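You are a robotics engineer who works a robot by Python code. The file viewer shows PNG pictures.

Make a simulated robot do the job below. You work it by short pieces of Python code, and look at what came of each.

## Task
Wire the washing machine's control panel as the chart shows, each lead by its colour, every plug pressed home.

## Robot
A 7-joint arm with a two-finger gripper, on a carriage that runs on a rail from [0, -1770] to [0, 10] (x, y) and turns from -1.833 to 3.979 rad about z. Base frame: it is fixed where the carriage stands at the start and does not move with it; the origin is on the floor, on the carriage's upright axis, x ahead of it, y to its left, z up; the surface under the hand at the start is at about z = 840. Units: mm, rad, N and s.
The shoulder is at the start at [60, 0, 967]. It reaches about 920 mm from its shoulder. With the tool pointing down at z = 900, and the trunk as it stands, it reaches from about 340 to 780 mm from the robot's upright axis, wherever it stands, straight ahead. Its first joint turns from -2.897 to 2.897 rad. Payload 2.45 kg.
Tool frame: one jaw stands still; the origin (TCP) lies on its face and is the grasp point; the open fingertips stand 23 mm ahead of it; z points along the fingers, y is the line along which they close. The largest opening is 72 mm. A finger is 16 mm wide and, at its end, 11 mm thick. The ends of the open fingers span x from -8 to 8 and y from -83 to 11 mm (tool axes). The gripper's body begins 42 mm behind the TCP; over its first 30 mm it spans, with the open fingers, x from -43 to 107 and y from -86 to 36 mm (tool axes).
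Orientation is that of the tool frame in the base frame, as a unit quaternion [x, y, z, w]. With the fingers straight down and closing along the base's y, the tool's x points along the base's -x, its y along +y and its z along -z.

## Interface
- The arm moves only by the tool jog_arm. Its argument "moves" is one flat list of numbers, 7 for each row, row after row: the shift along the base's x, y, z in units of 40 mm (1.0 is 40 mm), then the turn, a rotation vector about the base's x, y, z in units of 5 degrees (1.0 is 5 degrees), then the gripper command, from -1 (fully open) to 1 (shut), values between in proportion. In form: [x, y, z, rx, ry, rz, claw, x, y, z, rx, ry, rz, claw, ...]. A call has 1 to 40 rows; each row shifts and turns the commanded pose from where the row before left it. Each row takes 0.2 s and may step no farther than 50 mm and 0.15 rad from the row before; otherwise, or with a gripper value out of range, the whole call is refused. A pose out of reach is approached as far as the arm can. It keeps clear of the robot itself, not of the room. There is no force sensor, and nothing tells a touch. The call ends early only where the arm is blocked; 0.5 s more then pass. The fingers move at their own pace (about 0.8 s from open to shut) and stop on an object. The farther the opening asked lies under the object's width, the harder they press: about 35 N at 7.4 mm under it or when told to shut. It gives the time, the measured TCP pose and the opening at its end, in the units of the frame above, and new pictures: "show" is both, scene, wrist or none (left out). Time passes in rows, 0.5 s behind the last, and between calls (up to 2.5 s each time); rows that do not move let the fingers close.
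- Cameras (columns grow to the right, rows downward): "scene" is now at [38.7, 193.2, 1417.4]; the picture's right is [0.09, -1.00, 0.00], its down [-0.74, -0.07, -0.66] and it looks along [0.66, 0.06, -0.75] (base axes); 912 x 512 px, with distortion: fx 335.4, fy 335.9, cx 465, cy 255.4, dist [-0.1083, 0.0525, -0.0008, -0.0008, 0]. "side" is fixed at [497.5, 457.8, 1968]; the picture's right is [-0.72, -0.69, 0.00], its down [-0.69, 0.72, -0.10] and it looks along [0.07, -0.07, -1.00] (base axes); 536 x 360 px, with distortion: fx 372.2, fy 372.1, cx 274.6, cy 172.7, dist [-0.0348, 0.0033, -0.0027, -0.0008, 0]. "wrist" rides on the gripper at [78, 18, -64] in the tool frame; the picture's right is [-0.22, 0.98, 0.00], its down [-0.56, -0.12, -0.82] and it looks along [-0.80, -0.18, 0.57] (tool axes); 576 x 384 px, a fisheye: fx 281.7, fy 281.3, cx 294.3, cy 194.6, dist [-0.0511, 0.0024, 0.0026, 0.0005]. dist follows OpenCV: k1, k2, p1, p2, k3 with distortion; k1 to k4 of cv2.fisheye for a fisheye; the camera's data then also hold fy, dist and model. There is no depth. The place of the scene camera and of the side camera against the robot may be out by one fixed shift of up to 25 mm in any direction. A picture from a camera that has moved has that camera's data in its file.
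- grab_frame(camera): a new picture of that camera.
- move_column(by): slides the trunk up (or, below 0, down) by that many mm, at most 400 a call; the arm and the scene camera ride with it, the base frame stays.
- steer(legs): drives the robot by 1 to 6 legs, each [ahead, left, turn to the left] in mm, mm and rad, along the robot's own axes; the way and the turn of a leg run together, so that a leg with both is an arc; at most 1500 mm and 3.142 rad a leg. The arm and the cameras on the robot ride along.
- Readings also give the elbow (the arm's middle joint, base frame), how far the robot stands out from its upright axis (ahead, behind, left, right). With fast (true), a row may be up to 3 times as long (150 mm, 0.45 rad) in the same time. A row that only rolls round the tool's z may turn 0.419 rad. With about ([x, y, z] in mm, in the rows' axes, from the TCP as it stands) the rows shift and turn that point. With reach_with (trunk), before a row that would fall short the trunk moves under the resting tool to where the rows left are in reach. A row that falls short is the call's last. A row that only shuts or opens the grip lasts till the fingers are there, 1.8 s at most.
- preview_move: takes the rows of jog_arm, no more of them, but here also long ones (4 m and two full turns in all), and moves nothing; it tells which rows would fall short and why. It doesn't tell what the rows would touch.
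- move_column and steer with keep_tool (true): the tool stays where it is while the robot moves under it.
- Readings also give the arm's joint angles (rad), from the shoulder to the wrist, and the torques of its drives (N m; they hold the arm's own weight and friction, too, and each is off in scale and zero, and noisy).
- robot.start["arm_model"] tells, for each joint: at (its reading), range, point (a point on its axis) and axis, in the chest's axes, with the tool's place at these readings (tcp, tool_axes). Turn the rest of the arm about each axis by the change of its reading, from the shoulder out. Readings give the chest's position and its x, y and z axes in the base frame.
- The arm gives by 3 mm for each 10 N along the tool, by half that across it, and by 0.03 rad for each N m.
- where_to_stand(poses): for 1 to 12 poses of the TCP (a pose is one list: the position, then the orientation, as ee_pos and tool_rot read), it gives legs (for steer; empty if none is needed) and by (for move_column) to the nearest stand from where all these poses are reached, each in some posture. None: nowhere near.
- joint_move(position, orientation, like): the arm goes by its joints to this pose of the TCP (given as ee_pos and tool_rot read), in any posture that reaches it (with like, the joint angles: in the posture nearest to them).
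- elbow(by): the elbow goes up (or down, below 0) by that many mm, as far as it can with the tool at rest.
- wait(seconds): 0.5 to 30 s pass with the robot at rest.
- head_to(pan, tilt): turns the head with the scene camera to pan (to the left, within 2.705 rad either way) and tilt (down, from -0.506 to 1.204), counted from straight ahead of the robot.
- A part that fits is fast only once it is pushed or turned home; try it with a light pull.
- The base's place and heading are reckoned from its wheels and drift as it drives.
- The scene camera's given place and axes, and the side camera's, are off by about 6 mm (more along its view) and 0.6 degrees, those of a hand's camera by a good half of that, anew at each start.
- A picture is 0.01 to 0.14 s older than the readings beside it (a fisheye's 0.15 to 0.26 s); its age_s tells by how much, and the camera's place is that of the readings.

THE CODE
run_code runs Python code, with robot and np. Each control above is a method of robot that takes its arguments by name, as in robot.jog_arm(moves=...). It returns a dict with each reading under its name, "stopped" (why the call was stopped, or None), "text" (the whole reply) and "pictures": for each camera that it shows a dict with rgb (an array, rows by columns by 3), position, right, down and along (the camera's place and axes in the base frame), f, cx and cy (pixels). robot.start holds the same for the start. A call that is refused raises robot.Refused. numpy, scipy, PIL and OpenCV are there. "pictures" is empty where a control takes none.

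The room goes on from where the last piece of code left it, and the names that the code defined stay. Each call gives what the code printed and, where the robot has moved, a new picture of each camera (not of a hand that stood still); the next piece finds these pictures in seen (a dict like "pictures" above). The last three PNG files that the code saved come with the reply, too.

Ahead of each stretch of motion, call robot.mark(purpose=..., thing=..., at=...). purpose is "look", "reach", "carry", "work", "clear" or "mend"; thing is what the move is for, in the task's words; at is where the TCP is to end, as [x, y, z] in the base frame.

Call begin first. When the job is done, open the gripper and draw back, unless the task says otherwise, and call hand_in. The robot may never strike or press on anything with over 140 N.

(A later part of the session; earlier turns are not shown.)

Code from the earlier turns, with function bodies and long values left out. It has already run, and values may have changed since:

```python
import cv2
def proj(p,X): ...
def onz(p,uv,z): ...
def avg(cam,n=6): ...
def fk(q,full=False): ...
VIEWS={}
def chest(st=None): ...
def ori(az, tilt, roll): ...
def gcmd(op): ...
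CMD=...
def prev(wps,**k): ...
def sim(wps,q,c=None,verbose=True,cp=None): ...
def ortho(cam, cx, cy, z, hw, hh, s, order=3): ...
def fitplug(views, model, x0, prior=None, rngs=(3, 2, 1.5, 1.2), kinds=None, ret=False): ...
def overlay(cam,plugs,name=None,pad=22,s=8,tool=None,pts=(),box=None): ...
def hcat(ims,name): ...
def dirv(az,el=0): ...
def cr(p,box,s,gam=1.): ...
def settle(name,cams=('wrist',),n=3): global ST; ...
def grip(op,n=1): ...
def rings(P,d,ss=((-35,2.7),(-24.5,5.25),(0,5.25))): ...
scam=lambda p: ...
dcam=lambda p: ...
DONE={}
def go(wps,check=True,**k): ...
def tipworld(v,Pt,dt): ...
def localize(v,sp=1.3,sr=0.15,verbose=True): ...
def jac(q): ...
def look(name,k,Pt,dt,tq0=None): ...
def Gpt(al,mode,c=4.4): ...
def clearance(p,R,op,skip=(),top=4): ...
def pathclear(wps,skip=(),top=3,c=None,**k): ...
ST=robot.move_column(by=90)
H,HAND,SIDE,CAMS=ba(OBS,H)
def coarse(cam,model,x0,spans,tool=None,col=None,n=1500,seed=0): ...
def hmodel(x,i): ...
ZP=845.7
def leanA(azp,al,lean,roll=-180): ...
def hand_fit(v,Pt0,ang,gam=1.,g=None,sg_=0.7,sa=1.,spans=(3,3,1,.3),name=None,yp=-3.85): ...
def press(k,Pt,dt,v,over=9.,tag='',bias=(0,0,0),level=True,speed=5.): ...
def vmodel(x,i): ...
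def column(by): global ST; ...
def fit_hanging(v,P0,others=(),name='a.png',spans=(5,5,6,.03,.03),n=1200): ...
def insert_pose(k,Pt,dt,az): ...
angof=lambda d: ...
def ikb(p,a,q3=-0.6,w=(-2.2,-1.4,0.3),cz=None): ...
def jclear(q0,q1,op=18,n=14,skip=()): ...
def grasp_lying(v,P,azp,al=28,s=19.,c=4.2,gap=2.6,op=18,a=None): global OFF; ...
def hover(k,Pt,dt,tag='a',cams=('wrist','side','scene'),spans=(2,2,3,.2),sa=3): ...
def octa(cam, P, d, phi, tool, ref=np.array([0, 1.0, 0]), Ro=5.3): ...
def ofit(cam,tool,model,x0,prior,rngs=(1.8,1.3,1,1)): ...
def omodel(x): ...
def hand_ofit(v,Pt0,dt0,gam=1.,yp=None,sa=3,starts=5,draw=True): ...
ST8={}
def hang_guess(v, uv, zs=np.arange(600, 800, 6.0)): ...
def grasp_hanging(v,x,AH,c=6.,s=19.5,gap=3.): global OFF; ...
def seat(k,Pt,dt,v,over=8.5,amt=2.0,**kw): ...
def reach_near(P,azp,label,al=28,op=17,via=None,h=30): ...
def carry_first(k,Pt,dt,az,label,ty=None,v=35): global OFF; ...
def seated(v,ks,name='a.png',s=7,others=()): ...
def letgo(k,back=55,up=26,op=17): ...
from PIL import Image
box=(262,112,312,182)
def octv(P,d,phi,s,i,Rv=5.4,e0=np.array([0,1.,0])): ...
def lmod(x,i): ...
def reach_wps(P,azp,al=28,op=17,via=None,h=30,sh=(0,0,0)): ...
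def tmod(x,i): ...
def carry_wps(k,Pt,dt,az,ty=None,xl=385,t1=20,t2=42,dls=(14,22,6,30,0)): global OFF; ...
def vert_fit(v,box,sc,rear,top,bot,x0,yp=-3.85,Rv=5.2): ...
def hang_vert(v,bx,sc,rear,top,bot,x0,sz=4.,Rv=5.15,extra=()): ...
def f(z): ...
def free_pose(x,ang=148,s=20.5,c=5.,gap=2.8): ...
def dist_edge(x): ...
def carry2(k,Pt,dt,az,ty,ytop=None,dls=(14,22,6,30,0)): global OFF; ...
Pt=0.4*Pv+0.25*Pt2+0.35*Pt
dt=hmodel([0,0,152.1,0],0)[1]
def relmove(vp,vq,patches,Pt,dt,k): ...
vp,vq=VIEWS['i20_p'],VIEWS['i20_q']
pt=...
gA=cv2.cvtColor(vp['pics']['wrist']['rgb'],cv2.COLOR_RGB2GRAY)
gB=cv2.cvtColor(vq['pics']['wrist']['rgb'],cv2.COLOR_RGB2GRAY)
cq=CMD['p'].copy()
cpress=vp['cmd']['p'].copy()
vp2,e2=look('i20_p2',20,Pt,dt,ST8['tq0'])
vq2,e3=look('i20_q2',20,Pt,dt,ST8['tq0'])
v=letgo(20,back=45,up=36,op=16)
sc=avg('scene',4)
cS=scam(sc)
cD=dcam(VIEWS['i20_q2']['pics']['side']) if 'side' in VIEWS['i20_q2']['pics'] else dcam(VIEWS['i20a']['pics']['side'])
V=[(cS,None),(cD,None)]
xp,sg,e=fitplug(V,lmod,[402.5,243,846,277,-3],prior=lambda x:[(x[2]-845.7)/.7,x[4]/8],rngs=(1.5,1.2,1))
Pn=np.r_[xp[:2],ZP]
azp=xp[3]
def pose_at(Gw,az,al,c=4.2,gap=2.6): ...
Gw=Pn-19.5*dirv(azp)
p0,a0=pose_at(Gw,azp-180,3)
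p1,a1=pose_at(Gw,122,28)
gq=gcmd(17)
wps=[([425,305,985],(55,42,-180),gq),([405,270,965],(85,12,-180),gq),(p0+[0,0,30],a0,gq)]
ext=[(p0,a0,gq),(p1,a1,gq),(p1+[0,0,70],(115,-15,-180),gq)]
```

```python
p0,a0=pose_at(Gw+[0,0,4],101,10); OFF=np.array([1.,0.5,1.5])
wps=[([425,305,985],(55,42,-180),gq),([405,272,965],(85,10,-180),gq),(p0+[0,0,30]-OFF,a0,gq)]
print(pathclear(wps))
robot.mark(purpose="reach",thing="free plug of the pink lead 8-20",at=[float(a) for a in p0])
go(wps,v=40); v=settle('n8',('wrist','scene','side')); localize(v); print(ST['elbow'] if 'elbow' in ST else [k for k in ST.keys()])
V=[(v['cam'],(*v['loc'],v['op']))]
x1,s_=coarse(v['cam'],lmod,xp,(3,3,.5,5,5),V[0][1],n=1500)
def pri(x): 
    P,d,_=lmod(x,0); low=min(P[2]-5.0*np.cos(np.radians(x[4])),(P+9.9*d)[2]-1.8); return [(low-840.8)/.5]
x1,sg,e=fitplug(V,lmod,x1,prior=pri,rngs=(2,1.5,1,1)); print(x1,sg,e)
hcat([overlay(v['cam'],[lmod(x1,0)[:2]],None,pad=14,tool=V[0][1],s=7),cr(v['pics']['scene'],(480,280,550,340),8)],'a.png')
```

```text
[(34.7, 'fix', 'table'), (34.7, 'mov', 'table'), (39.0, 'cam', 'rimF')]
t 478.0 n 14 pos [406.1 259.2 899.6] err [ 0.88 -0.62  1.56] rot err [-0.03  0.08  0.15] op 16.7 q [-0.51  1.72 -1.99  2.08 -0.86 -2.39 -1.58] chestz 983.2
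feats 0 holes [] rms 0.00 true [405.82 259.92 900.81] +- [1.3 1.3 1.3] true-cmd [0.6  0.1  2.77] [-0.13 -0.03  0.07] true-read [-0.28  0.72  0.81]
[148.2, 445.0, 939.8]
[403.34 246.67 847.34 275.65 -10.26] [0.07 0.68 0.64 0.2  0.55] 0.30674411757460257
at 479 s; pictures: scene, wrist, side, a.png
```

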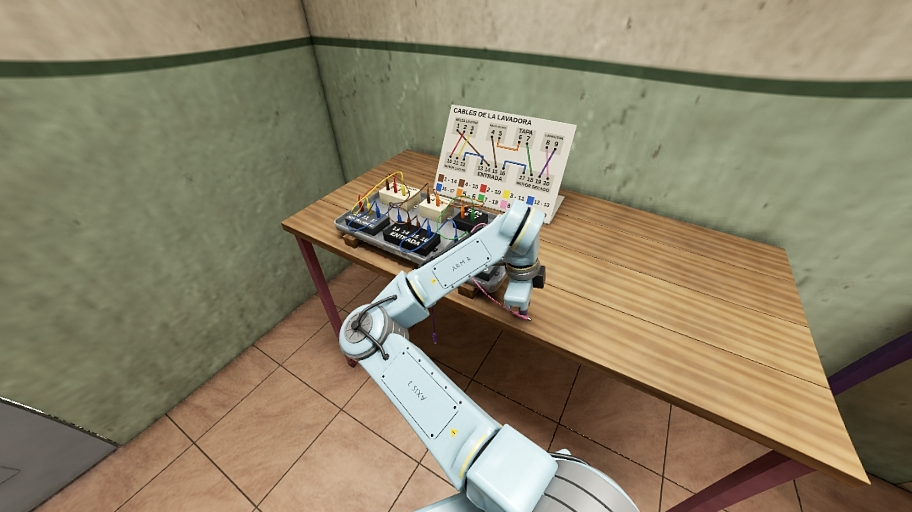

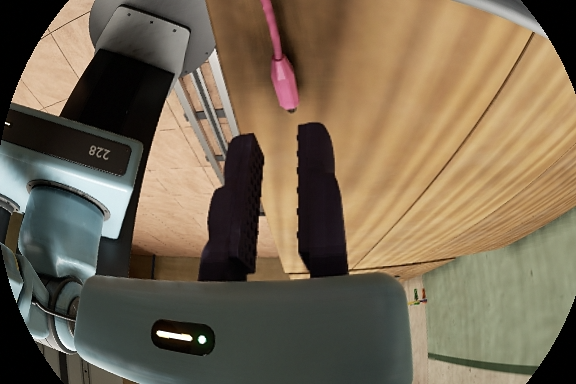

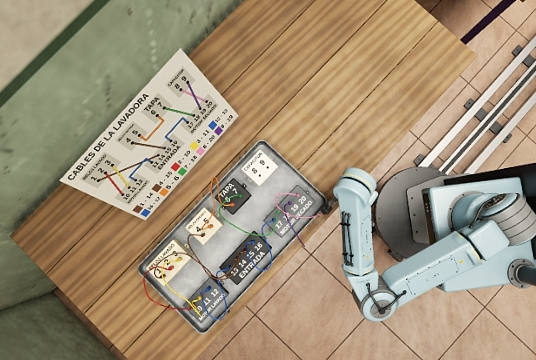

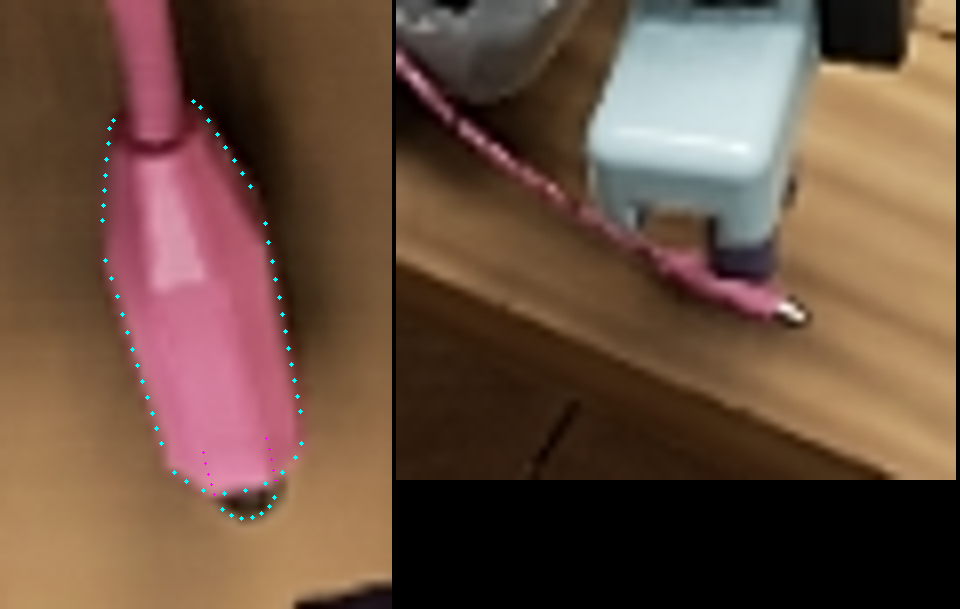

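```python
cS=scam(v['pics']['scene'])
x2,sg,e=fitplug(V+[(cS,None)],lmod,[403.3,245.2,846,275.7,-10.3],prior=pri,rngs=(1.2,1,1),kinds=['side','taper','rear','rim']); print(x2,sg,e)
xg=x1.copy(); xg[:3]=onz(v['cam'],proj(v['cam'],x1[None,:3])[0],846.3)[0]; print(xg)
P,d,_=lmod(xg,0)
for tl_ in (-6,-8,-10,-12):
    a=(xg[3]-180,tl_,-180); R=ori(*a); dG=R.T@d; dG[1]=0; dG/=np.linalg.norm(dG); G,_=Gpt(180-angof(dG),'A',6.); pk=P-20*d-R@(G+[0,-2.6,0]); Pt0=G+20*dG
    print(tl_,angof(dG),pk,clearance(pk,R,17,top=4))
    for az in(75,85):
        home,AI=insert_pose(8,Pt0,dG,az); print('    ',az,AI[1],clearance(home,ori(*AI),9,top=5))
```

```text
[403.29 244.25 845.39 275.86  -7.61] [0.08 0.25 0.24 0.23 0.57] 0.37220928451058943
[403.32 245.61 846.3  275.65 -10.26]
-6 163.74392194340325 [408.29 261.37 867.67] [(3.2, 'fix', 'table'), (3.2, 'mov', 'table'), (13.4, 'cam', 'rimF'), (14.9, 'cam', 'blk17')]
     75 73.74392194340325 [(4.6, 'fix', 'blk8'), (4.6, 'mov', 'blk8'), (11.3, 'box', 'rimR'), (12.8, 'body', 'plug20'), (14.7, 'body', 'blk8')]
     85 73.74392194340325 [(4.6, 'fix', 'blk8'), (4.6, 'mov', 'blk8'), (11.3, 'box', 'rimR'), (16.0, 'body', 'blk8'), (24.6, 'box', 'blk8')]
-8 161.74392194340328 [408.21 262.2  867.85] [(3.2, 'fix', 'table'), (3.2, 'mov', 'table'), (10.3, 'cam', 'rimF'), (12.3, 'cam', 'blk17')]
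     75 71.74392194340328 [(4.8, 'fix', 'blk8'), (4.8, 'mov', 'blk8'), (12.8, 'body', 'plug20'), (14.5, 'box', 'rimR'), (17.0, 'body', 'blk8')]
     85 71.74392194340328 [(4.8, 'fix', 'blk8'), (4.8, 'mov', 'blk8'), (14.5, 'box', 'rimR'), (18.1, 'body', 'blk8'), (26.0, 'box', 'blk8')]
-10 159.74392194340328 [408.13 263.03 868.  ] [(3.2, 'fix', 'table'), (3.2, 'mov', 'table'), (7.0, 'cam', 'rimF'), (10.4, 'cam', 'blk17')]
     75 69.74392194340328 [(5.0, 'fix', 'blk8'), (5.0, 'mov', 'blk8'), (12.8, 'body', 'plug20'), (17.7, 'box', 'rimR'), (19.3, 'body', 'blk8')]
     85 69.74392194340328 [(5.0, 'fix', 'blk8'), (5.0, 'mov', 'blk8'), (17.7, 'box', 'rimR'), (20.3, 'body', 'blk8'), (27.0, 'body', 'plug20')]
-12 157.74392194340328 [408.05 263.87 868.12] [(3.2, 'fix', 'table'), (3.2, 'mov', 'table'), (3.8, 'cam', 'rimF'), (9.5, 'cam', 'blk17')]
     75 67.74392194340328 [(5.2, 'fix', 'blk8'), (5.2, 'mov', 'blk8'), (12.8, 'body', 'plug20'), (20.9, 'box', 'rimR'), (21.6, 'body', 'blk8')]
     85 67.74392194340328 [(5.2, 'fix', 'blk8'), (5.2, 'mov', 'blk8'), (20.9, 'box', 'rimR'), (22.6, 'body', 'blk8'), (27.4, 'body', 'plug20')]
at 479 s; pictures: none, as the robot has not moved
```

```python
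xg=np.array([403.3,245.1,846.0,275.7,-9.]); P,d,_=lmod(xg,0)
a=(xg[3]-180,-9,-180); R=ori(*a); dG=R.T@d; dG[1]=0; dG/=np.linalg.norm(dG); G,_=Gpt(180-angof(dG),'A',6.); pk=P-20*d-R@(G+[0,-2.6,0]); Pt0=G+20*dG
OFF=v['loc'][0]-CMD['p']; home,AI=insert_pose(8,Pt0,dG,85); print(pk,Pt0,angof(dG),home,AI)
wg=[(pk+[0,0,8]-OFF,a,gcmd(17)),(pk-OFF,a,gcmd(17))]
w1=[(pk+[0,0,70],(94,-3,-180),1),([415,320,1040],(85,30,-180),1),([470,385,1140],(78,55,-180),1),([565,425,1110],(80,66,-180),1)]
w2=[(home+[-6,10,85],(85,70,-180),1),(home+[0,0,24],AI,1)]
print(prev(wg+w1+w2+[(home-[0,0,9],AI,1),(home+[-4,-48,30],AI,1)],v=40)); q=sim(wg+w1+w2+[(home,AI,1)],ST['joint angles'])
```

```text
[408.14 262.05 867.17] [-12.88  -3.9   23.47] 162.0 [601.57 398.12 938.32] (85, np.float64(72.0), -180)
(21, 'every row is in reach')
[407.54 261.96 872.4 ] (np.float64(95.69999999999999), -9, -180) [-0.52  1.74 -1.92  2.08 -0.85 -2.34 -1.5 ] err 0.0 step 0.08
[407.54 261.96 864.4 ] (np.float64(95.69999999999999), -9, -180) [-0.53  1.75 -1.9   2.09 -0.84 -2.32 -1.51] err 0.0 step 0.02
[408.14 262.05 937.17] (94, -3, -180) [-0.5   1.55 -1.96  2.05 -0.92 -2.37 -1.48] err 0.0 step 0.10
[415, 320, 1040] (85, 30, -180) [-0.55  1.08 -1.8   2.01 -0.82 -2.3  -1.24] err 0.0 step 0.10
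[470, 385, 1140] (78, 55, -180) [-0.52  0.86 -1.66  1.82 -0.64 -2.08 -1.07] err 0.0 step 0.06
[565, 425, 1110] (80, 66, -180) [-0.24  0.93 -1.34  1.56 -0.43 -1.99 -1.13] err 0.0 step 0.11
[ 595.57  408.12 1023.32] (85, 70, -180) [-0.06  1.03 -1.12  1.54 -0.32 -2.09 -1.3 ] err 0.0 step 0.07
[601.57 398.12 962.32] (85, np.float64(72.0), -180) [-0.    1.1  -1.03  1.56 -0.25 -2.11 -1.4 ] err 0.0 step 0.06
[601.57 398.12 938.32] (85, np.float64(72.0), -180) [ 0.01  1.14 -1.    1.57 -0.23 -2.11 -1.44] err 0.0 step 0.04
at 479 s; pictures: scene, wrist, side
```

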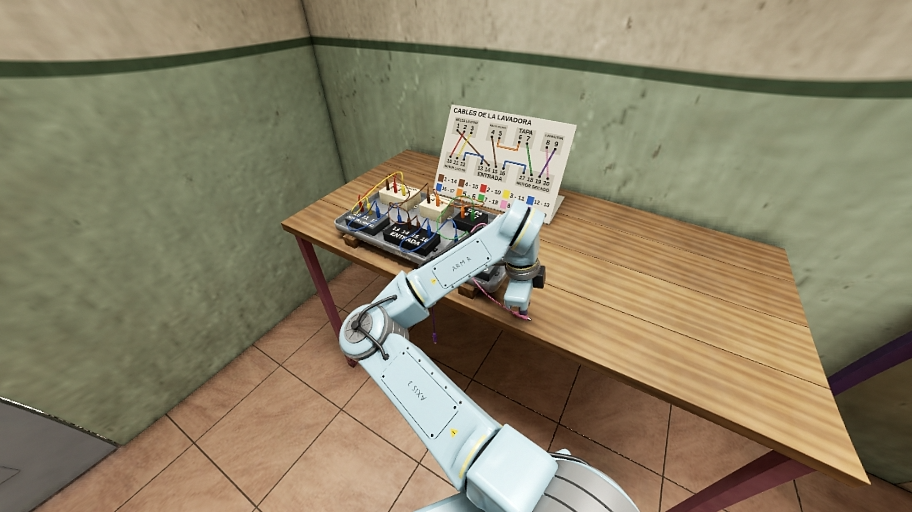

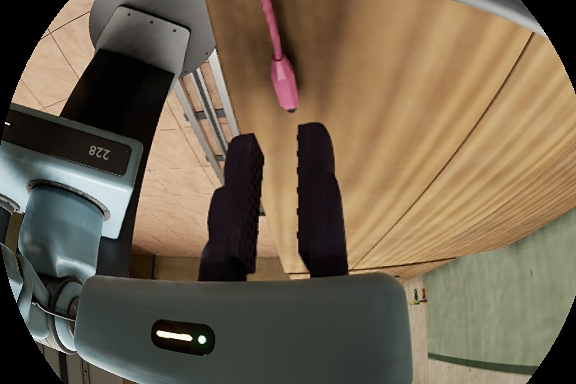

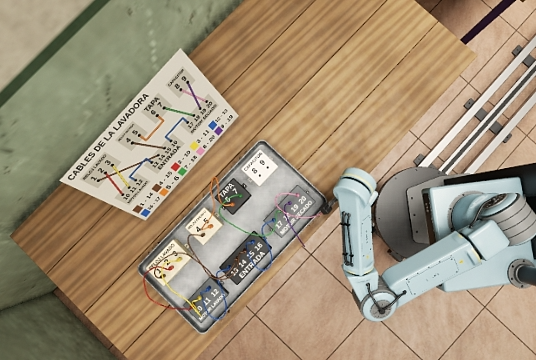

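```python
cc,C=chest(); print((cc+fk(q,True)[2]@C.T).round(0))
go(wg,v=12,hold=1); grip(0)
v=settle('g8',('wrist','scene'))
Pt,dt,im=hand_fit(v,Pt0,162,sa=3,gam=.7,name=None); hcat([im,cr(v['pics']['wrist'],box,12,.7)],'a.png')
```

```text
[[  39.   54.  815.]
 [  39.   54.  983.]
 [ 111.  138. 1035.]
 [ 308.  320. 1136.]
 [ 412.  308. 1102.]
 [ 587.  226.  994.]
 [ 592.  292.  973.]]
t 479.7 n 5 pos [409.3 261.9 866.1] err [ 1.76 -0.06  1.7 ] rot err [-0.35  0.02 -0.09] op 16.7 q [-0.52  1.75 -1.91  2.08 -0.84 -2.33 -1.51] chestz 983.3
opening 9.1 None
in hand [ -9.05  18.34 161.86  -2.45] [0.72 0.73 0.62 0.23] rms 0.44 g 14.65 shoulder beyond pad -0.5
at 481 s; pictures: scene, wrist, side, a.png
```

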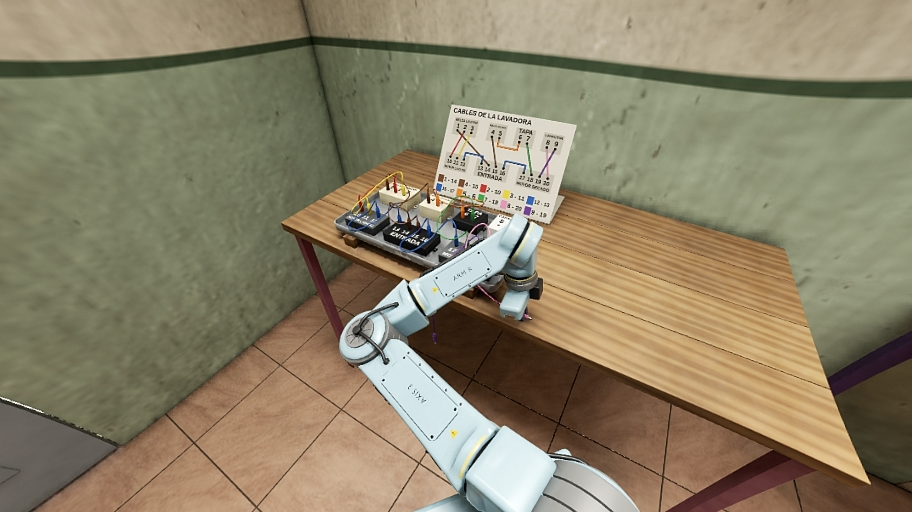

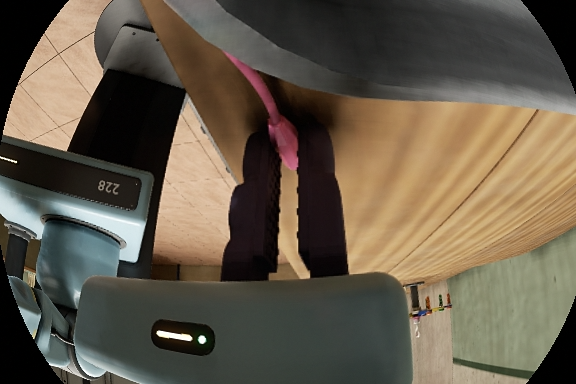

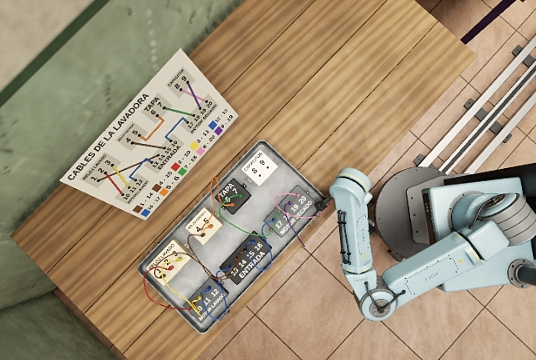

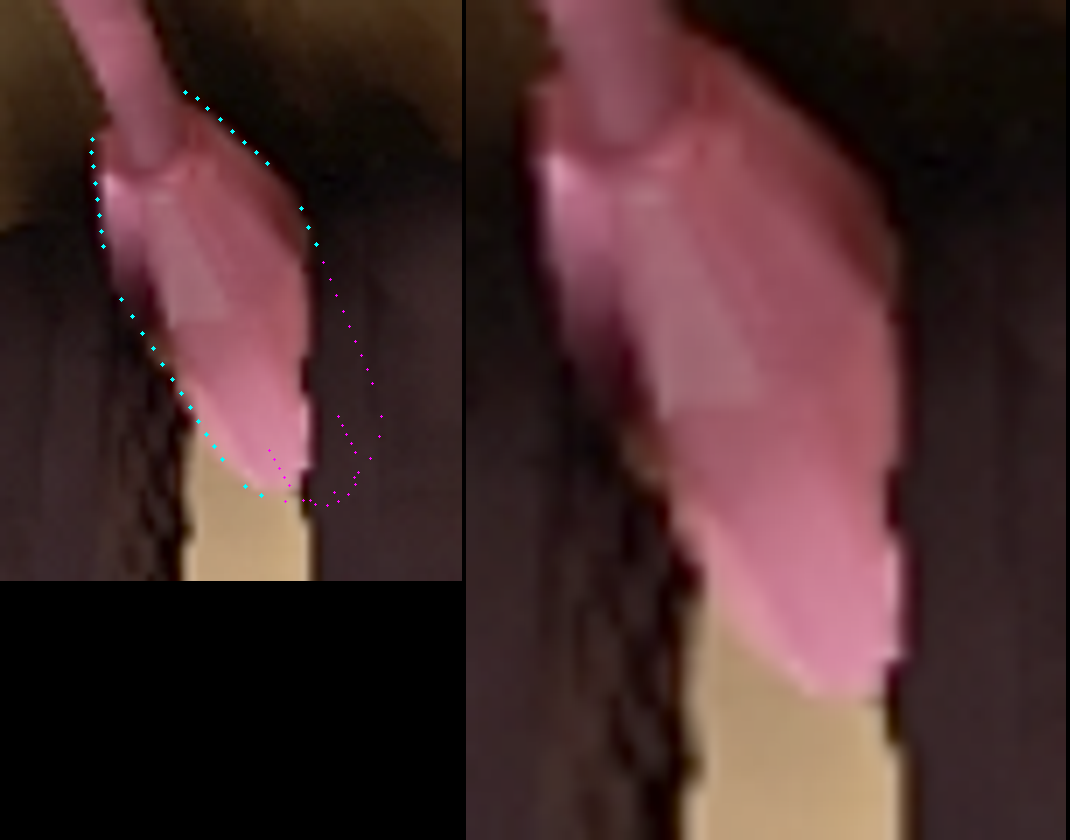

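```python
Pv,dv=vert_fit(v,box,12,(159,108),[(0,(197,415)),(1,(305,400))],[(0,(349,695))],[Pt0[0],Pt0[2],162])
Pt=0.5*(Pv+Pt0); dt=hmodel([0,0,0.5*(162+angof(dv)),0],0)[1]
OFF=np.array([1.0,0.5,1.8]); home,AI=insert_pose(8,Pt,dt,85); print(home,AI,clearance(home,ori(*AI),9,top=4))
print(pathclear(w1))
for w_ in w1:
    rr=np.array(w_[0])+ori(*w_[1])@(Pt-35*dt); print(np.linalg.norm(rr-H[20]-[0,0,35]))
robot.mark(purpose="carry",thing="pink lead 8-20, second plug to socket 8",at=[float(a) for a in home])
go(w1,v=34)
v=settle('c8',('wrist','side','scene'),n=2)
hcat([cr(v['pics']['scene'],(420,110,580,290),4.4),ortho(dcam(v['pics']['side']),520,440,915,170,160,2.4)],'a.png')
```

```text
vert [-13.25  22.82 161.86  -3.89   1.99] [0.75 0.63 0.56 0.2  0.03] cost 6.1 g 17.55 tip [-22.66  -3.89  25.9 ]
[601.6  398.52 938.42] (85, np.float64(71.92764828278183), -180) [(4.9, 'fix', 'blk8'), (4.9, 'mov', 'blk8'), (14.3, 'box', 'rimR'), (17.8, 'body', 'blk8')]
[(14.8, 'fix', 'table'), (14.8, 'mov', 'table'), (19.7, 'cam', 'blk17')]
132.3199185650143
131.2283099152439
213.64307432681596
210.7303018291436
t 484.6 n 15 pos [ 566.7  422.  1111.2] err [ 1.7 -3.   1.2] rot err [-0.16 -0.06 -0.01] op 9.1 q [-0.24  0.99 -1.42  1.56 -0.32 -2.09 -1.05] chestz 984.8
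at 485 s; pictures: scene, wrist, side, a.png
```

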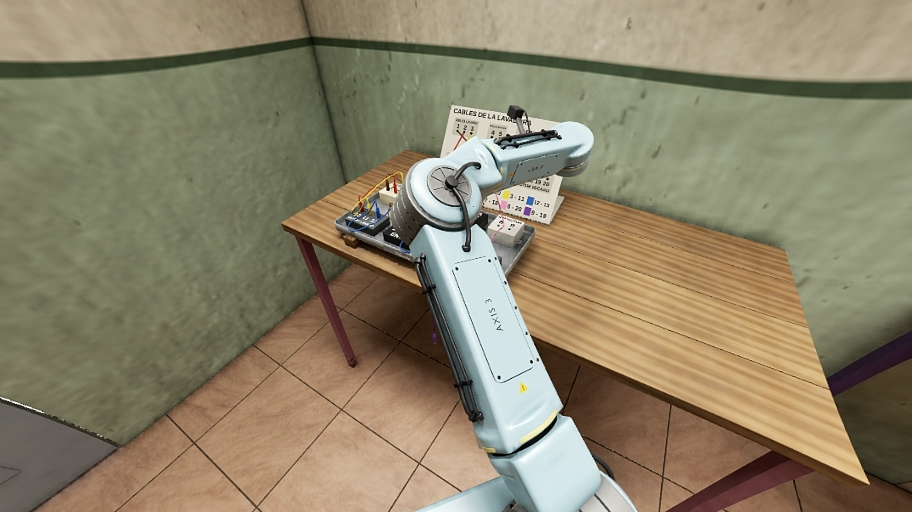

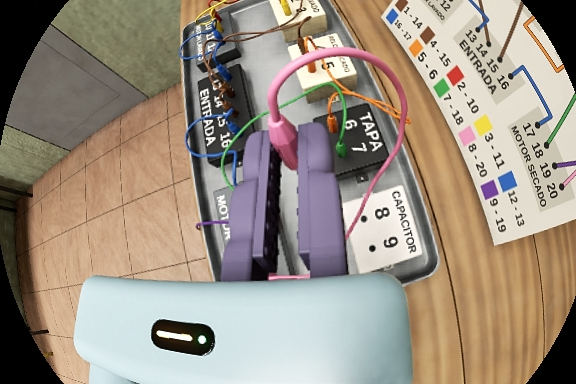

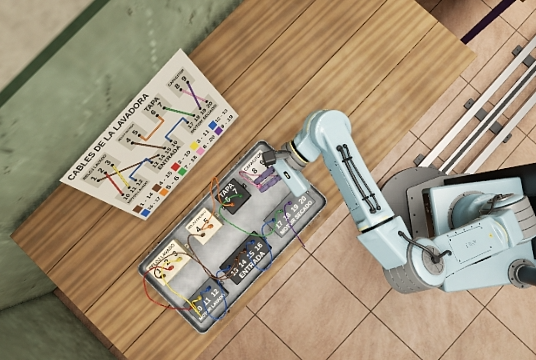

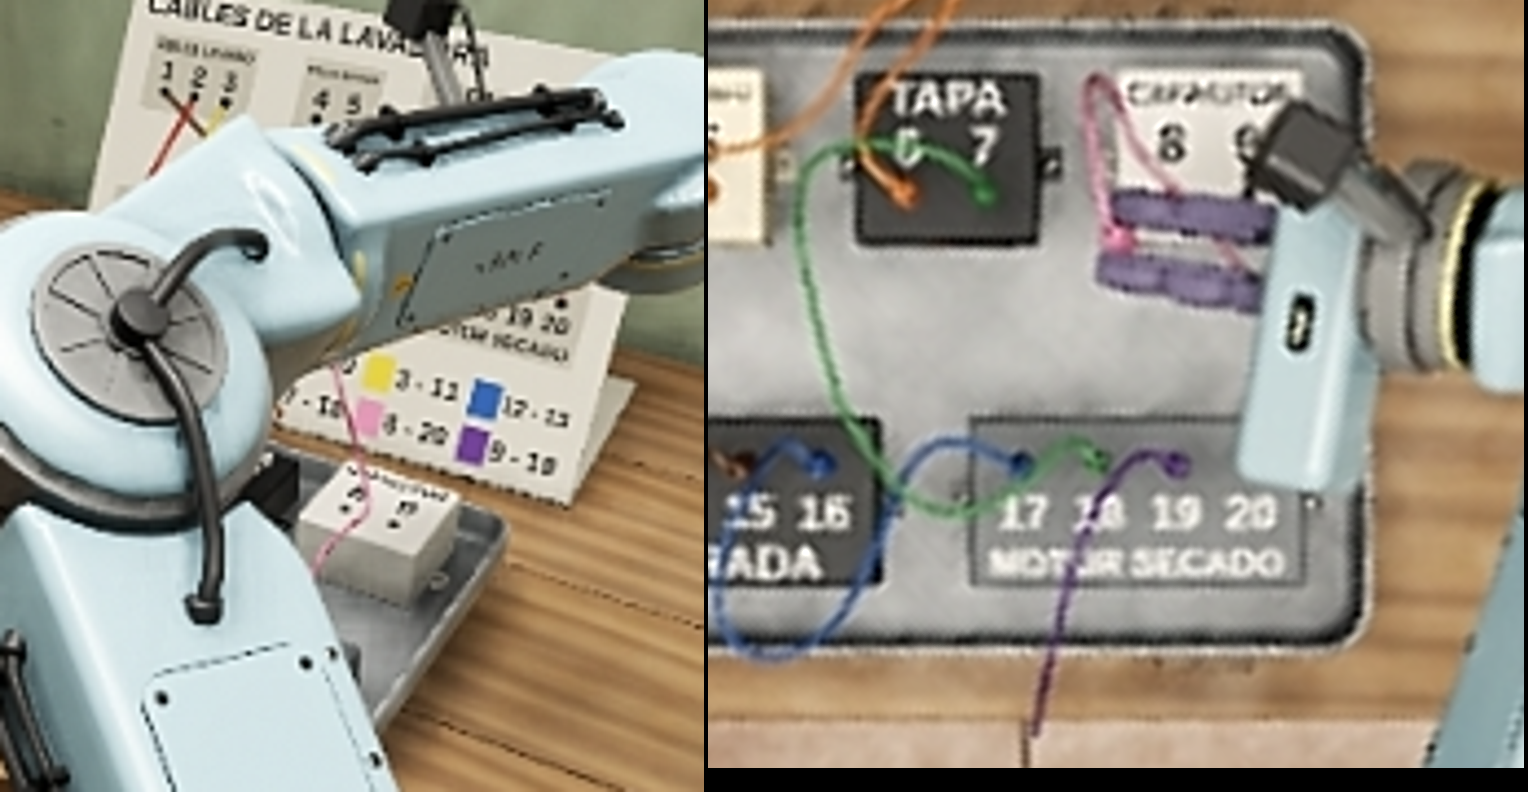

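```python
wx=[([580,470,1070],(88,69,-180),1),([592,462,1015],(88,71,-180),1)]
print(pathclear(wx)); go(wx,v=26)
v=settle('c8b',('wrist','side','scene'),n=2); localize(v)
hcat([cr(v['pics']['scene'],(440,150,560,270),6.4),ortho(dcam(v['pics']['side']),560,440,935,150,160,2.4)],'a.png')
```

```text
[(59.5, 'fix', 'plug7'), (60.3, 'mov', 'plug7'), (71.6, 'fix', 'plug6')]
t 486.8 n 6 pos [ 591.8  460.9 1015.8] err [-0.2 -1.1  0.8] rot err [-0.29  0.01  0.31] op 9.1 q [-0.12  1.14 -1.21  1.43 -0.15 -2.13 -1.17] chestz 984.2
feats 15 holes [] rms 0.13 true [ 592.74  461.18 1016.2 ] +- [0.29 0.22 0.32] true-cmd [ 0.74 -0.82  1.2 ] [-0.41 -0.06  0.16] true-read [1.04 0.18 0.2 ]
at 487 s; pictures: scene, wrist, side, a.png
```

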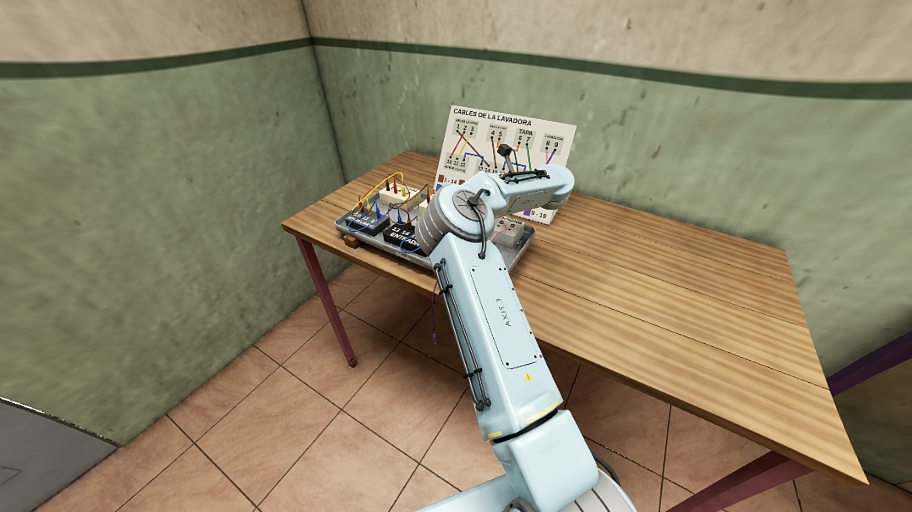

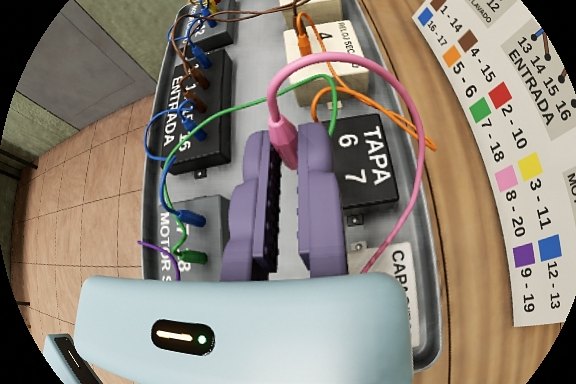

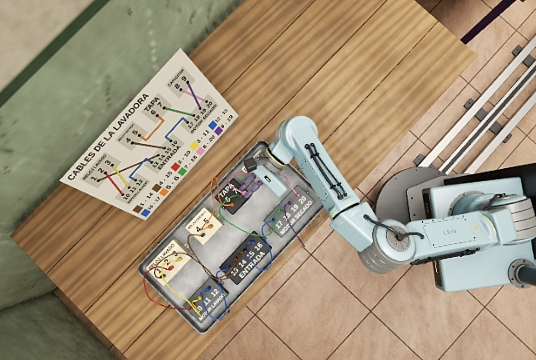

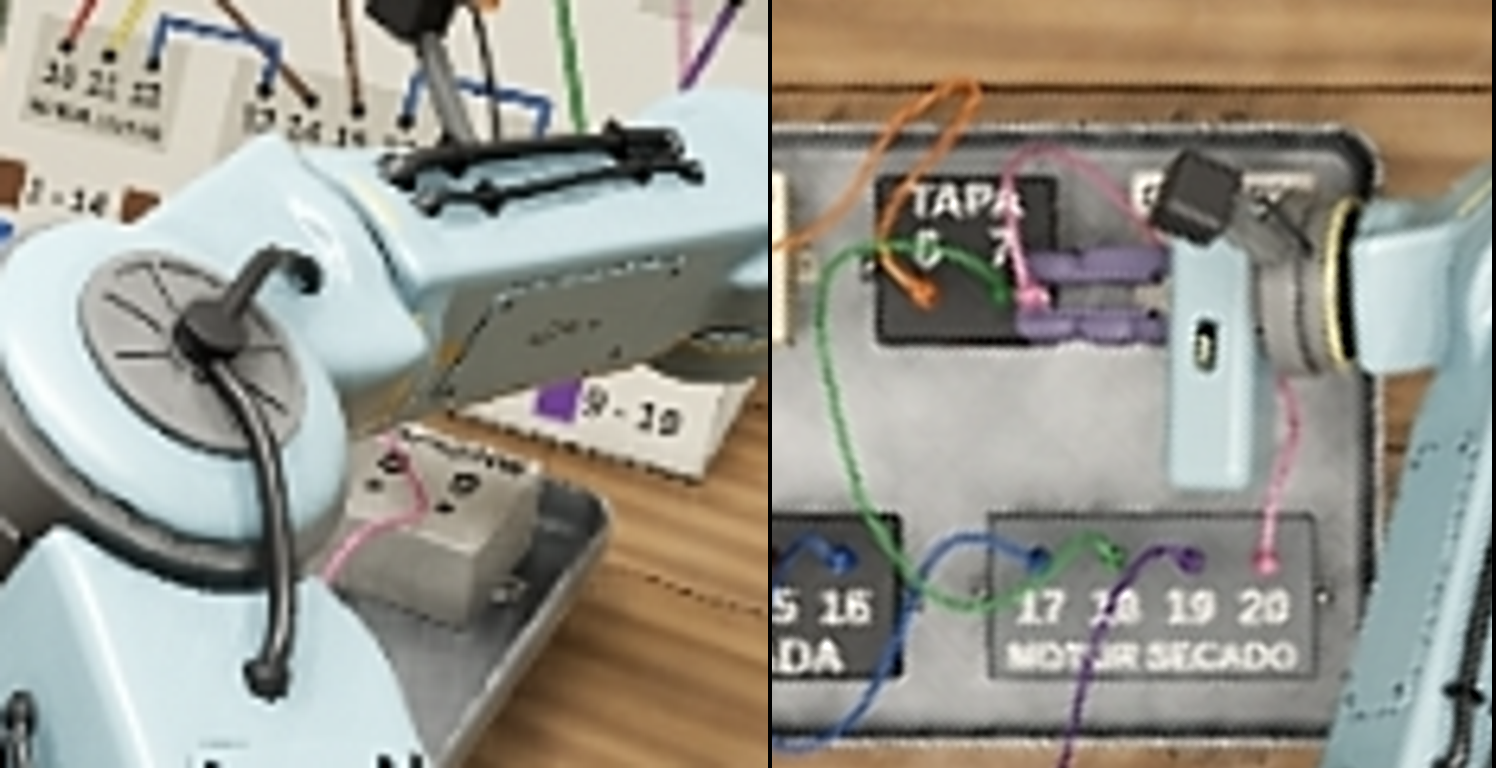

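```python
w2=[(home+[-2,26,46],(86,71.5,-180),1),(home+[0,0,23]-OFF,AI,1)]
print(pathclear(w2)); go(w2,v=22)
v,Pt2,dt2=hover(8,Pt,dt)
Image.fromarray(cr(v['pics']['wrist'],box,12,.9)).save('b.png')
print(tipworld(v,Pt,dt)[0]-H[8])
```

```text
[(27.9, 'fix', 'blk8'), (27.9, 'mov', 'blk8'), (31.9, 'box', 'blk8')]
t 488.8 n 5 pos [601.5 396.9 961.4] err [ 0.9  -1.12  1.78] rot err [-0.17  0.2   0.04] op 9.1 q [-0.03  1.17 -1.13  1.56 -0.11 -2.22 -1.29] chestz 984.2
feats 10 holes [] rms 0.12 true [602.07 397.34 962.52] +- [0.13 0.11 0.26] true-cmd [ 1.47 -0.68  2.9 ] [-0.22  0.23  0.14] true-read [0.27 0.44 1.22]
in hand [ -8.53  17.14 161.84  -1.98] [0.82 0.83 0.61 0.29] rms 0.63 g 13.65 shoulder beyond pad -1.3
tip-hole [ 1.87 -5.71 20.32] axis deg [-0.22 -0.14]
[ 0.31 -1.3  14.14]
at 489 s; pictures: scene, wrist, side, a.png, b.png
```

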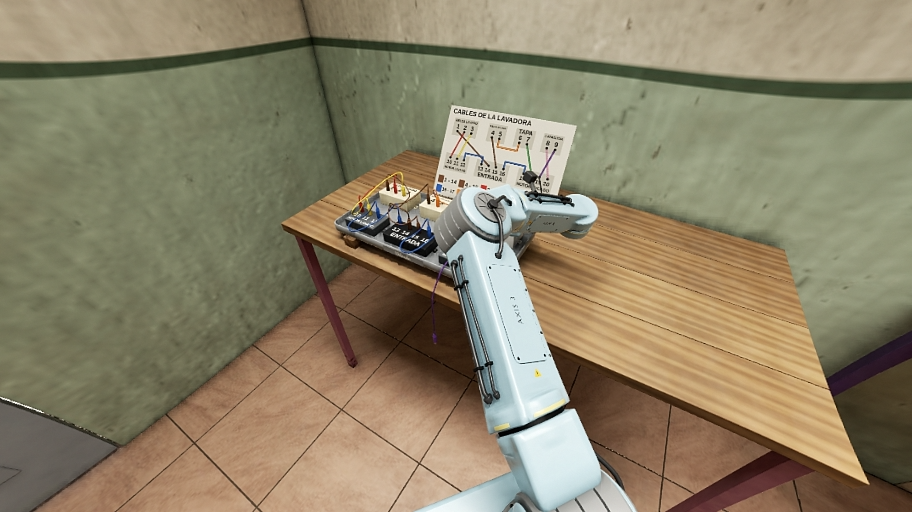

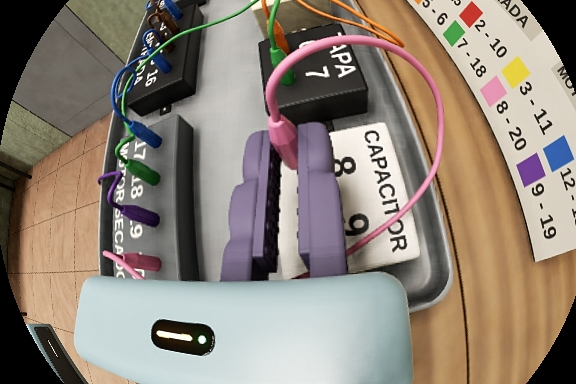

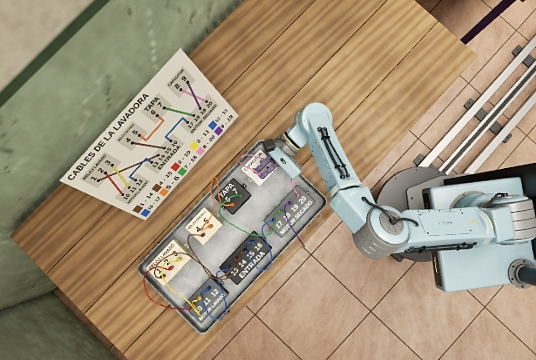

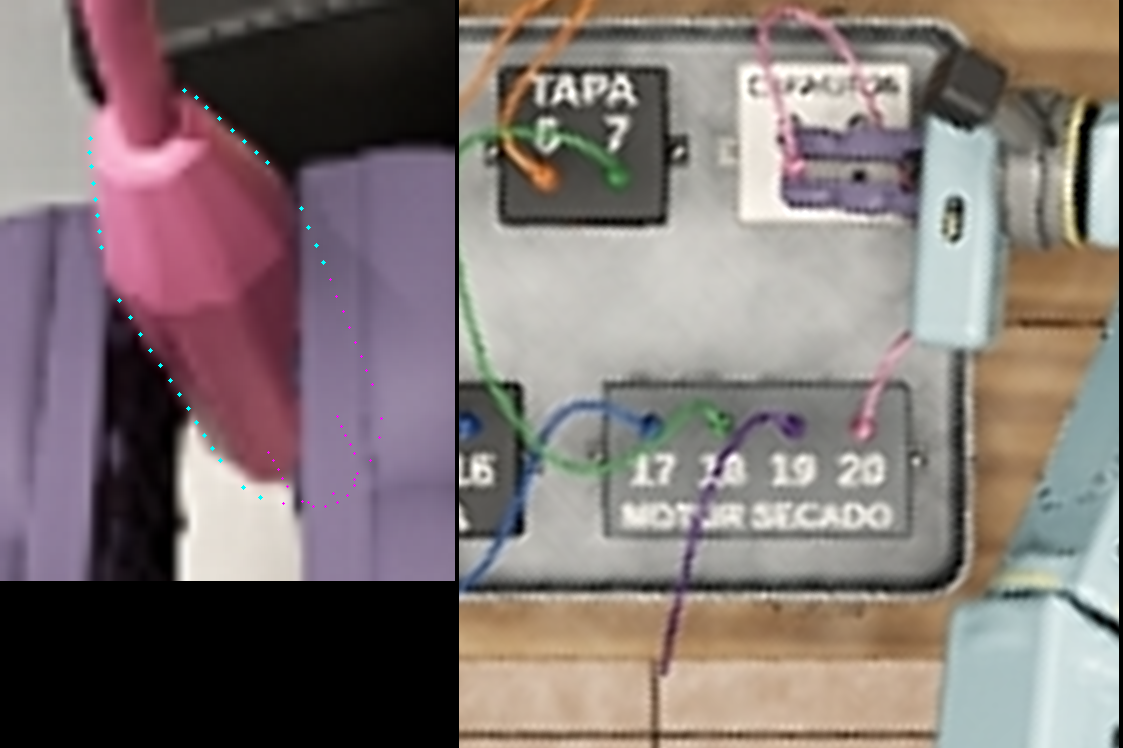

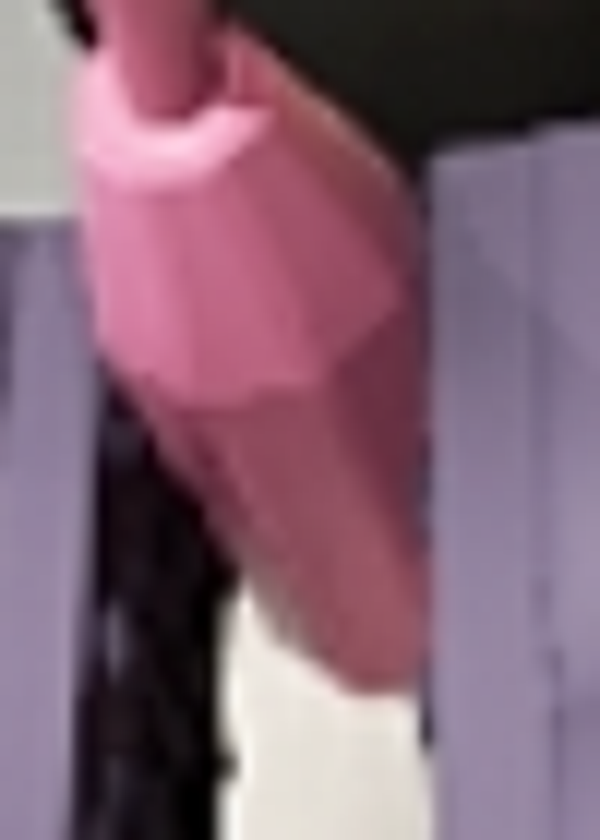

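```python
import inspect
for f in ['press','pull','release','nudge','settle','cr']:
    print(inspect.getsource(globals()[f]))
box=(262,112,312,182)
im=cr(v['pics']['wrist'],box,12,.7)
print(type(im))
hcat([im],'a.png')
from PIL import Image
Image.fromarray(np.asarray(v['pics']['wrist']['rgb']).astype(np.uint8)).resize((1152,768)).save('b.png')
```

```text
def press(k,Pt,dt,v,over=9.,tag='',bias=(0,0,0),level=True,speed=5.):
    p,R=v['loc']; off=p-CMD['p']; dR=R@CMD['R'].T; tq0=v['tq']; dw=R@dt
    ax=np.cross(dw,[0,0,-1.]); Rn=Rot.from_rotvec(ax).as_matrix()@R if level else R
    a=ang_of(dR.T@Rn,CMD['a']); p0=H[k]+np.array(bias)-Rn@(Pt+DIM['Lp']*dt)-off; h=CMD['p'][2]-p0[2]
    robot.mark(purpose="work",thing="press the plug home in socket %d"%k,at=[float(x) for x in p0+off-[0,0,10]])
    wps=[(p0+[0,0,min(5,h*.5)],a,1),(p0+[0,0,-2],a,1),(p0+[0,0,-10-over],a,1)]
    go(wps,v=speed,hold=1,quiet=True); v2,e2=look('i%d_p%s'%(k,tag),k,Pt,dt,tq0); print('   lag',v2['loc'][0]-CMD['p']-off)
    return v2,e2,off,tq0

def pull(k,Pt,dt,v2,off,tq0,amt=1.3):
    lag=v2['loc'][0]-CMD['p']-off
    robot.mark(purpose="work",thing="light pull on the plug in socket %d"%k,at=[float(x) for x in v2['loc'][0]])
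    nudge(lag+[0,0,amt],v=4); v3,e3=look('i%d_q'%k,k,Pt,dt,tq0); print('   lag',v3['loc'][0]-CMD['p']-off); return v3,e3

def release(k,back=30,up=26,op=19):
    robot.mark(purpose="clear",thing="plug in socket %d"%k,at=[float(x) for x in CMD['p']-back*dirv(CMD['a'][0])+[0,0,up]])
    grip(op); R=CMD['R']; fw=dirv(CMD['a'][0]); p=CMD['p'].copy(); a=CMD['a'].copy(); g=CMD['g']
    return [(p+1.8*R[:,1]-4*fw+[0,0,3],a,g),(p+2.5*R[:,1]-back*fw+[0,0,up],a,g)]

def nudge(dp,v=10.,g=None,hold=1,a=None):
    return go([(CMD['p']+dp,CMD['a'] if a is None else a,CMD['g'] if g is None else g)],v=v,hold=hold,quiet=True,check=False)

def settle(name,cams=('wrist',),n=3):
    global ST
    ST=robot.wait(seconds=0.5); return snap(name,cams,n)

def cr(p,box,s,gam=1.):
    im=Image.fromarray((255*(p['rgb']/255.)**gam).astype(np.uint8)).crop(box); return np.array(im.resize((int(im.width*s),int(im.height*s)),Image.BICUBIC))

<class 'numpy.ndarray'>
at 489 s; pictures: a.png, b.png
```

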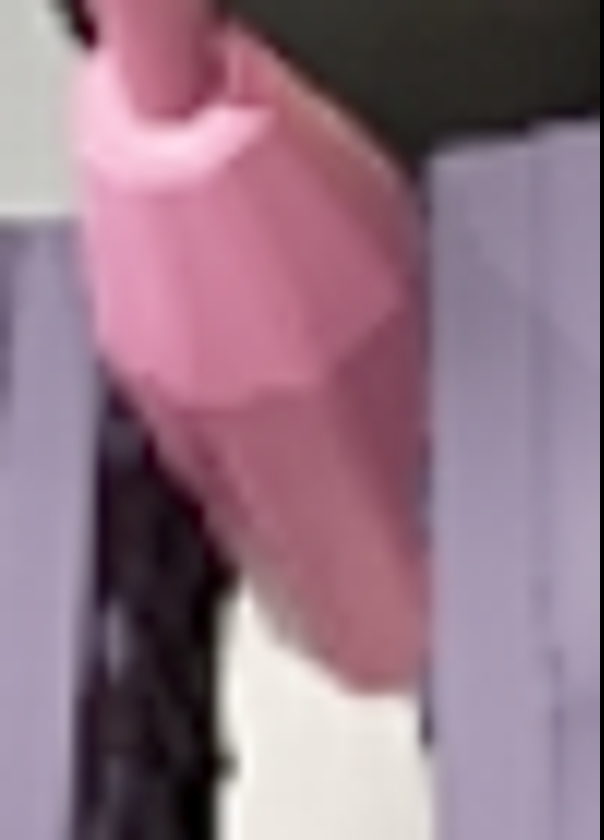

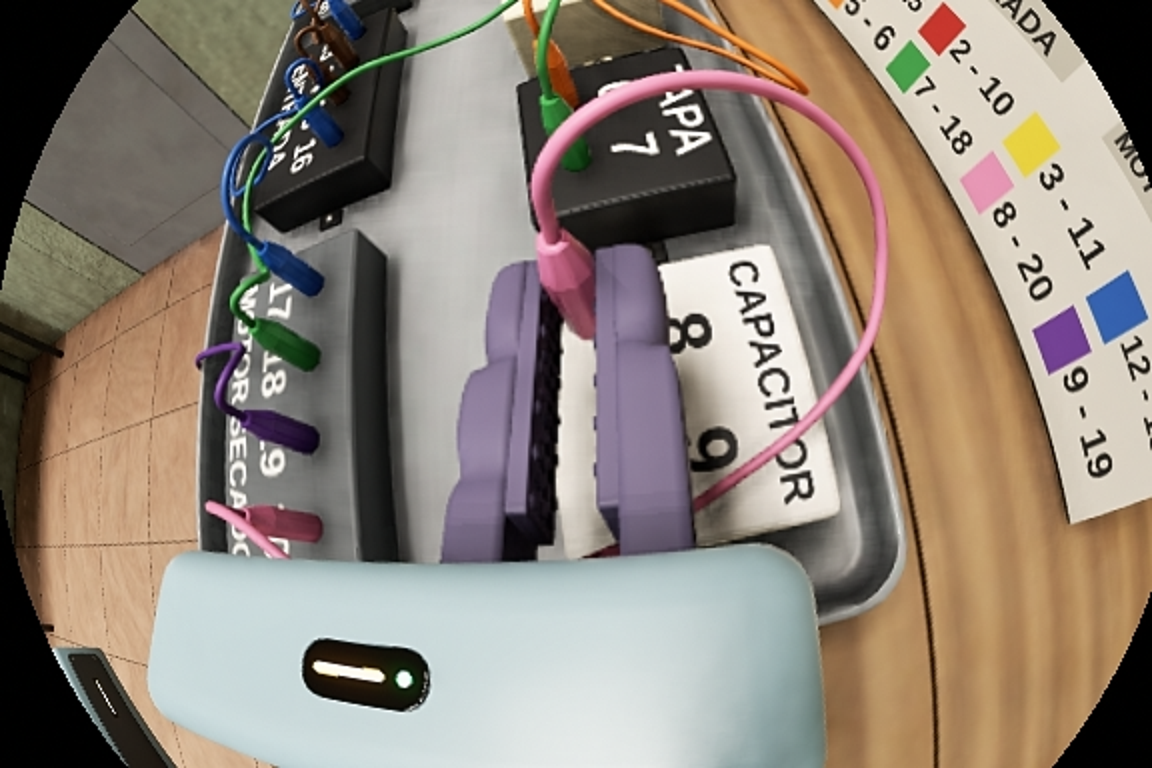

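```python
P3,d3=vert_fit(v,box,12,(170,88),[(0,(190,405)),(1,(315,385)),(2,(402,295))],[(0,(350,692))],[Pt[0],Pt[2],162])
for P_,d_ in((Pt,dt),(P3,d3)):
    tip,dw=tipworld(v,P_,d_); print(tip-H[8],dw[:2]*57.3, P_+9.9*d_)
```

```text
vert [-13.41  22.92 162.93  -3.69   8.3 ] [0.73 0.62 0.56 0.19 0.02] cost 4.4 g 17.97 tip [-22.87  -3.69  25.83]
[ 0.31 -1.3  14.14] [-0.23 -0.23] [-22.47  -3.9   26.22]
[ 0.47 -1.81 13.88] [-0.31 -1.22] [-22.87  -3.69  25.83]
at 489 s; pictures: none, as the robot has not moved
```

```python
Pt=(Pt+P3)/2; dt=(dt+d3)/np.linalg.norm(dt+d3)
ok=seat(8,Pt,dt,v); print(ok)
```

```text
i8_p nf 13 tip-hole [  0.31   0.44 -10.25] axis [0.49 1.2 ] true-cmd [ 1.57 -0.85 10.78] F [-2.47  0.68 21.46] [  1.47 -12.62  -3.72  -0.46] op 9.1
   lag [ 0.1  -0.17  7.88]
in hand [-11.65  19.86 164.28  -3.11] [0.83 0.86 0.68 0.29] rms 0.35 g 15.41 shoulder beyond pad 2.7
i8_q nf 12 tip-hole [  0.23   0.27 -10.08] axis [ 0.22 -0.05] true-cmd [ 1.5  -0.21  1.46] F [-0.8   0.7  -4.36] [  0.99 -28.78  -8.41  -4.56] op 9.1
   lag [ 0.03  0.46 -1.44]
True
at 493 s; pictures: scene, wrist, side, a.png
```

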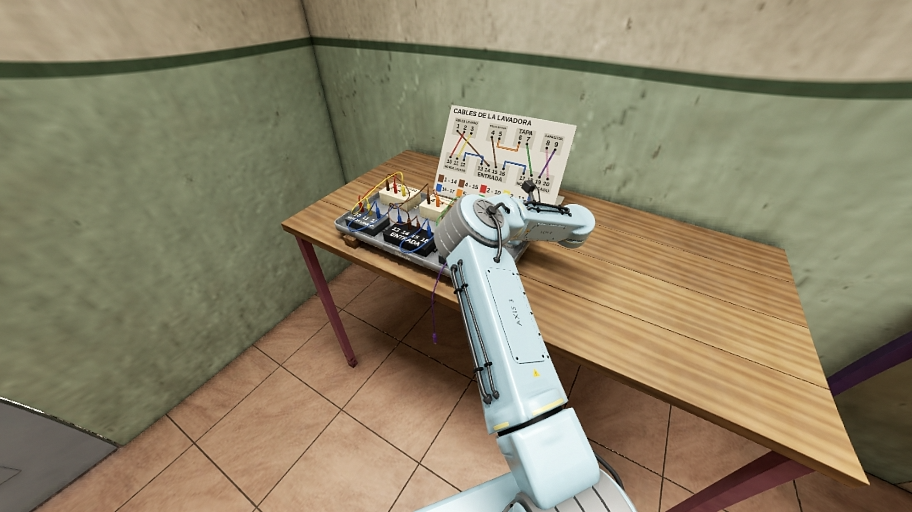

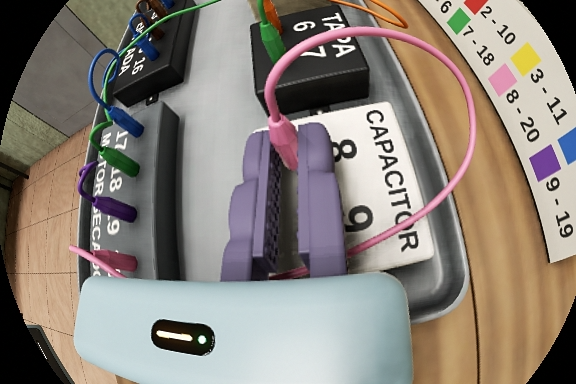

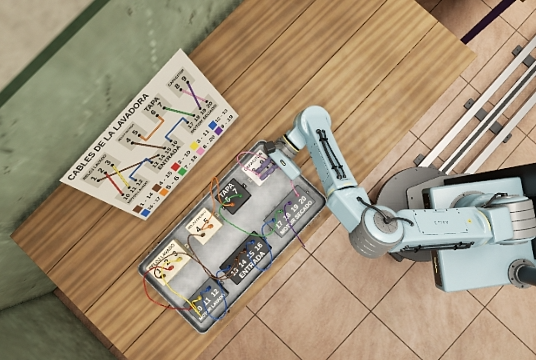

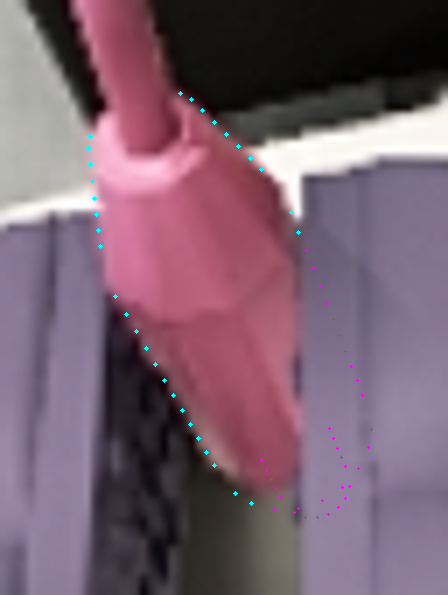

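```python
DONE[8]='pink'; v=letgo(8,back=48,up=34,op=16); seated(v,[8])
Image.fromarray(np.asarray(v['pics']['wrist']['rgb']).astype(np.uint8)).resize((1152,768)).save('b.png'); print(CMD)
```

```text
opening 15.8 None
t 495.2 n 3 pos [600.6 350.  970.4] err [ 2.18 -1.    0.92] rot err [-0.11 -0.01  0.11] op 15.8 q [ 0.03  1.12 -1.1   1.62 -0.11 -2.33 -1.29] chestz 985.2
feats 12 holes [] rms 0.09 true [599.87 350.81 971.59] +- [0.2  0.16 0.28] true-cmd [ 1.46 -0.19  2.1 ] [-0.14  0.04  0.18] true-read [-0.83  0.61  1.49]
8 pink shoulder above block 0.44 +- 0.40 tilt [0.4 1.4] rms 0.25
{'p': array([598.42, 351.  , 969.48]), 'R': array([[ 0.02,  1.  ,  0.08],
       [ 0.3 , -0.09,  0.95],
       [ 0.95,  0.  , -0.3 ]]), 'g': 0.5555555555555556, 'a': array([  84.94,   72.67, -180.22])}
at 496 s; pictures: scene, wrist, side, a.png, b.png
```

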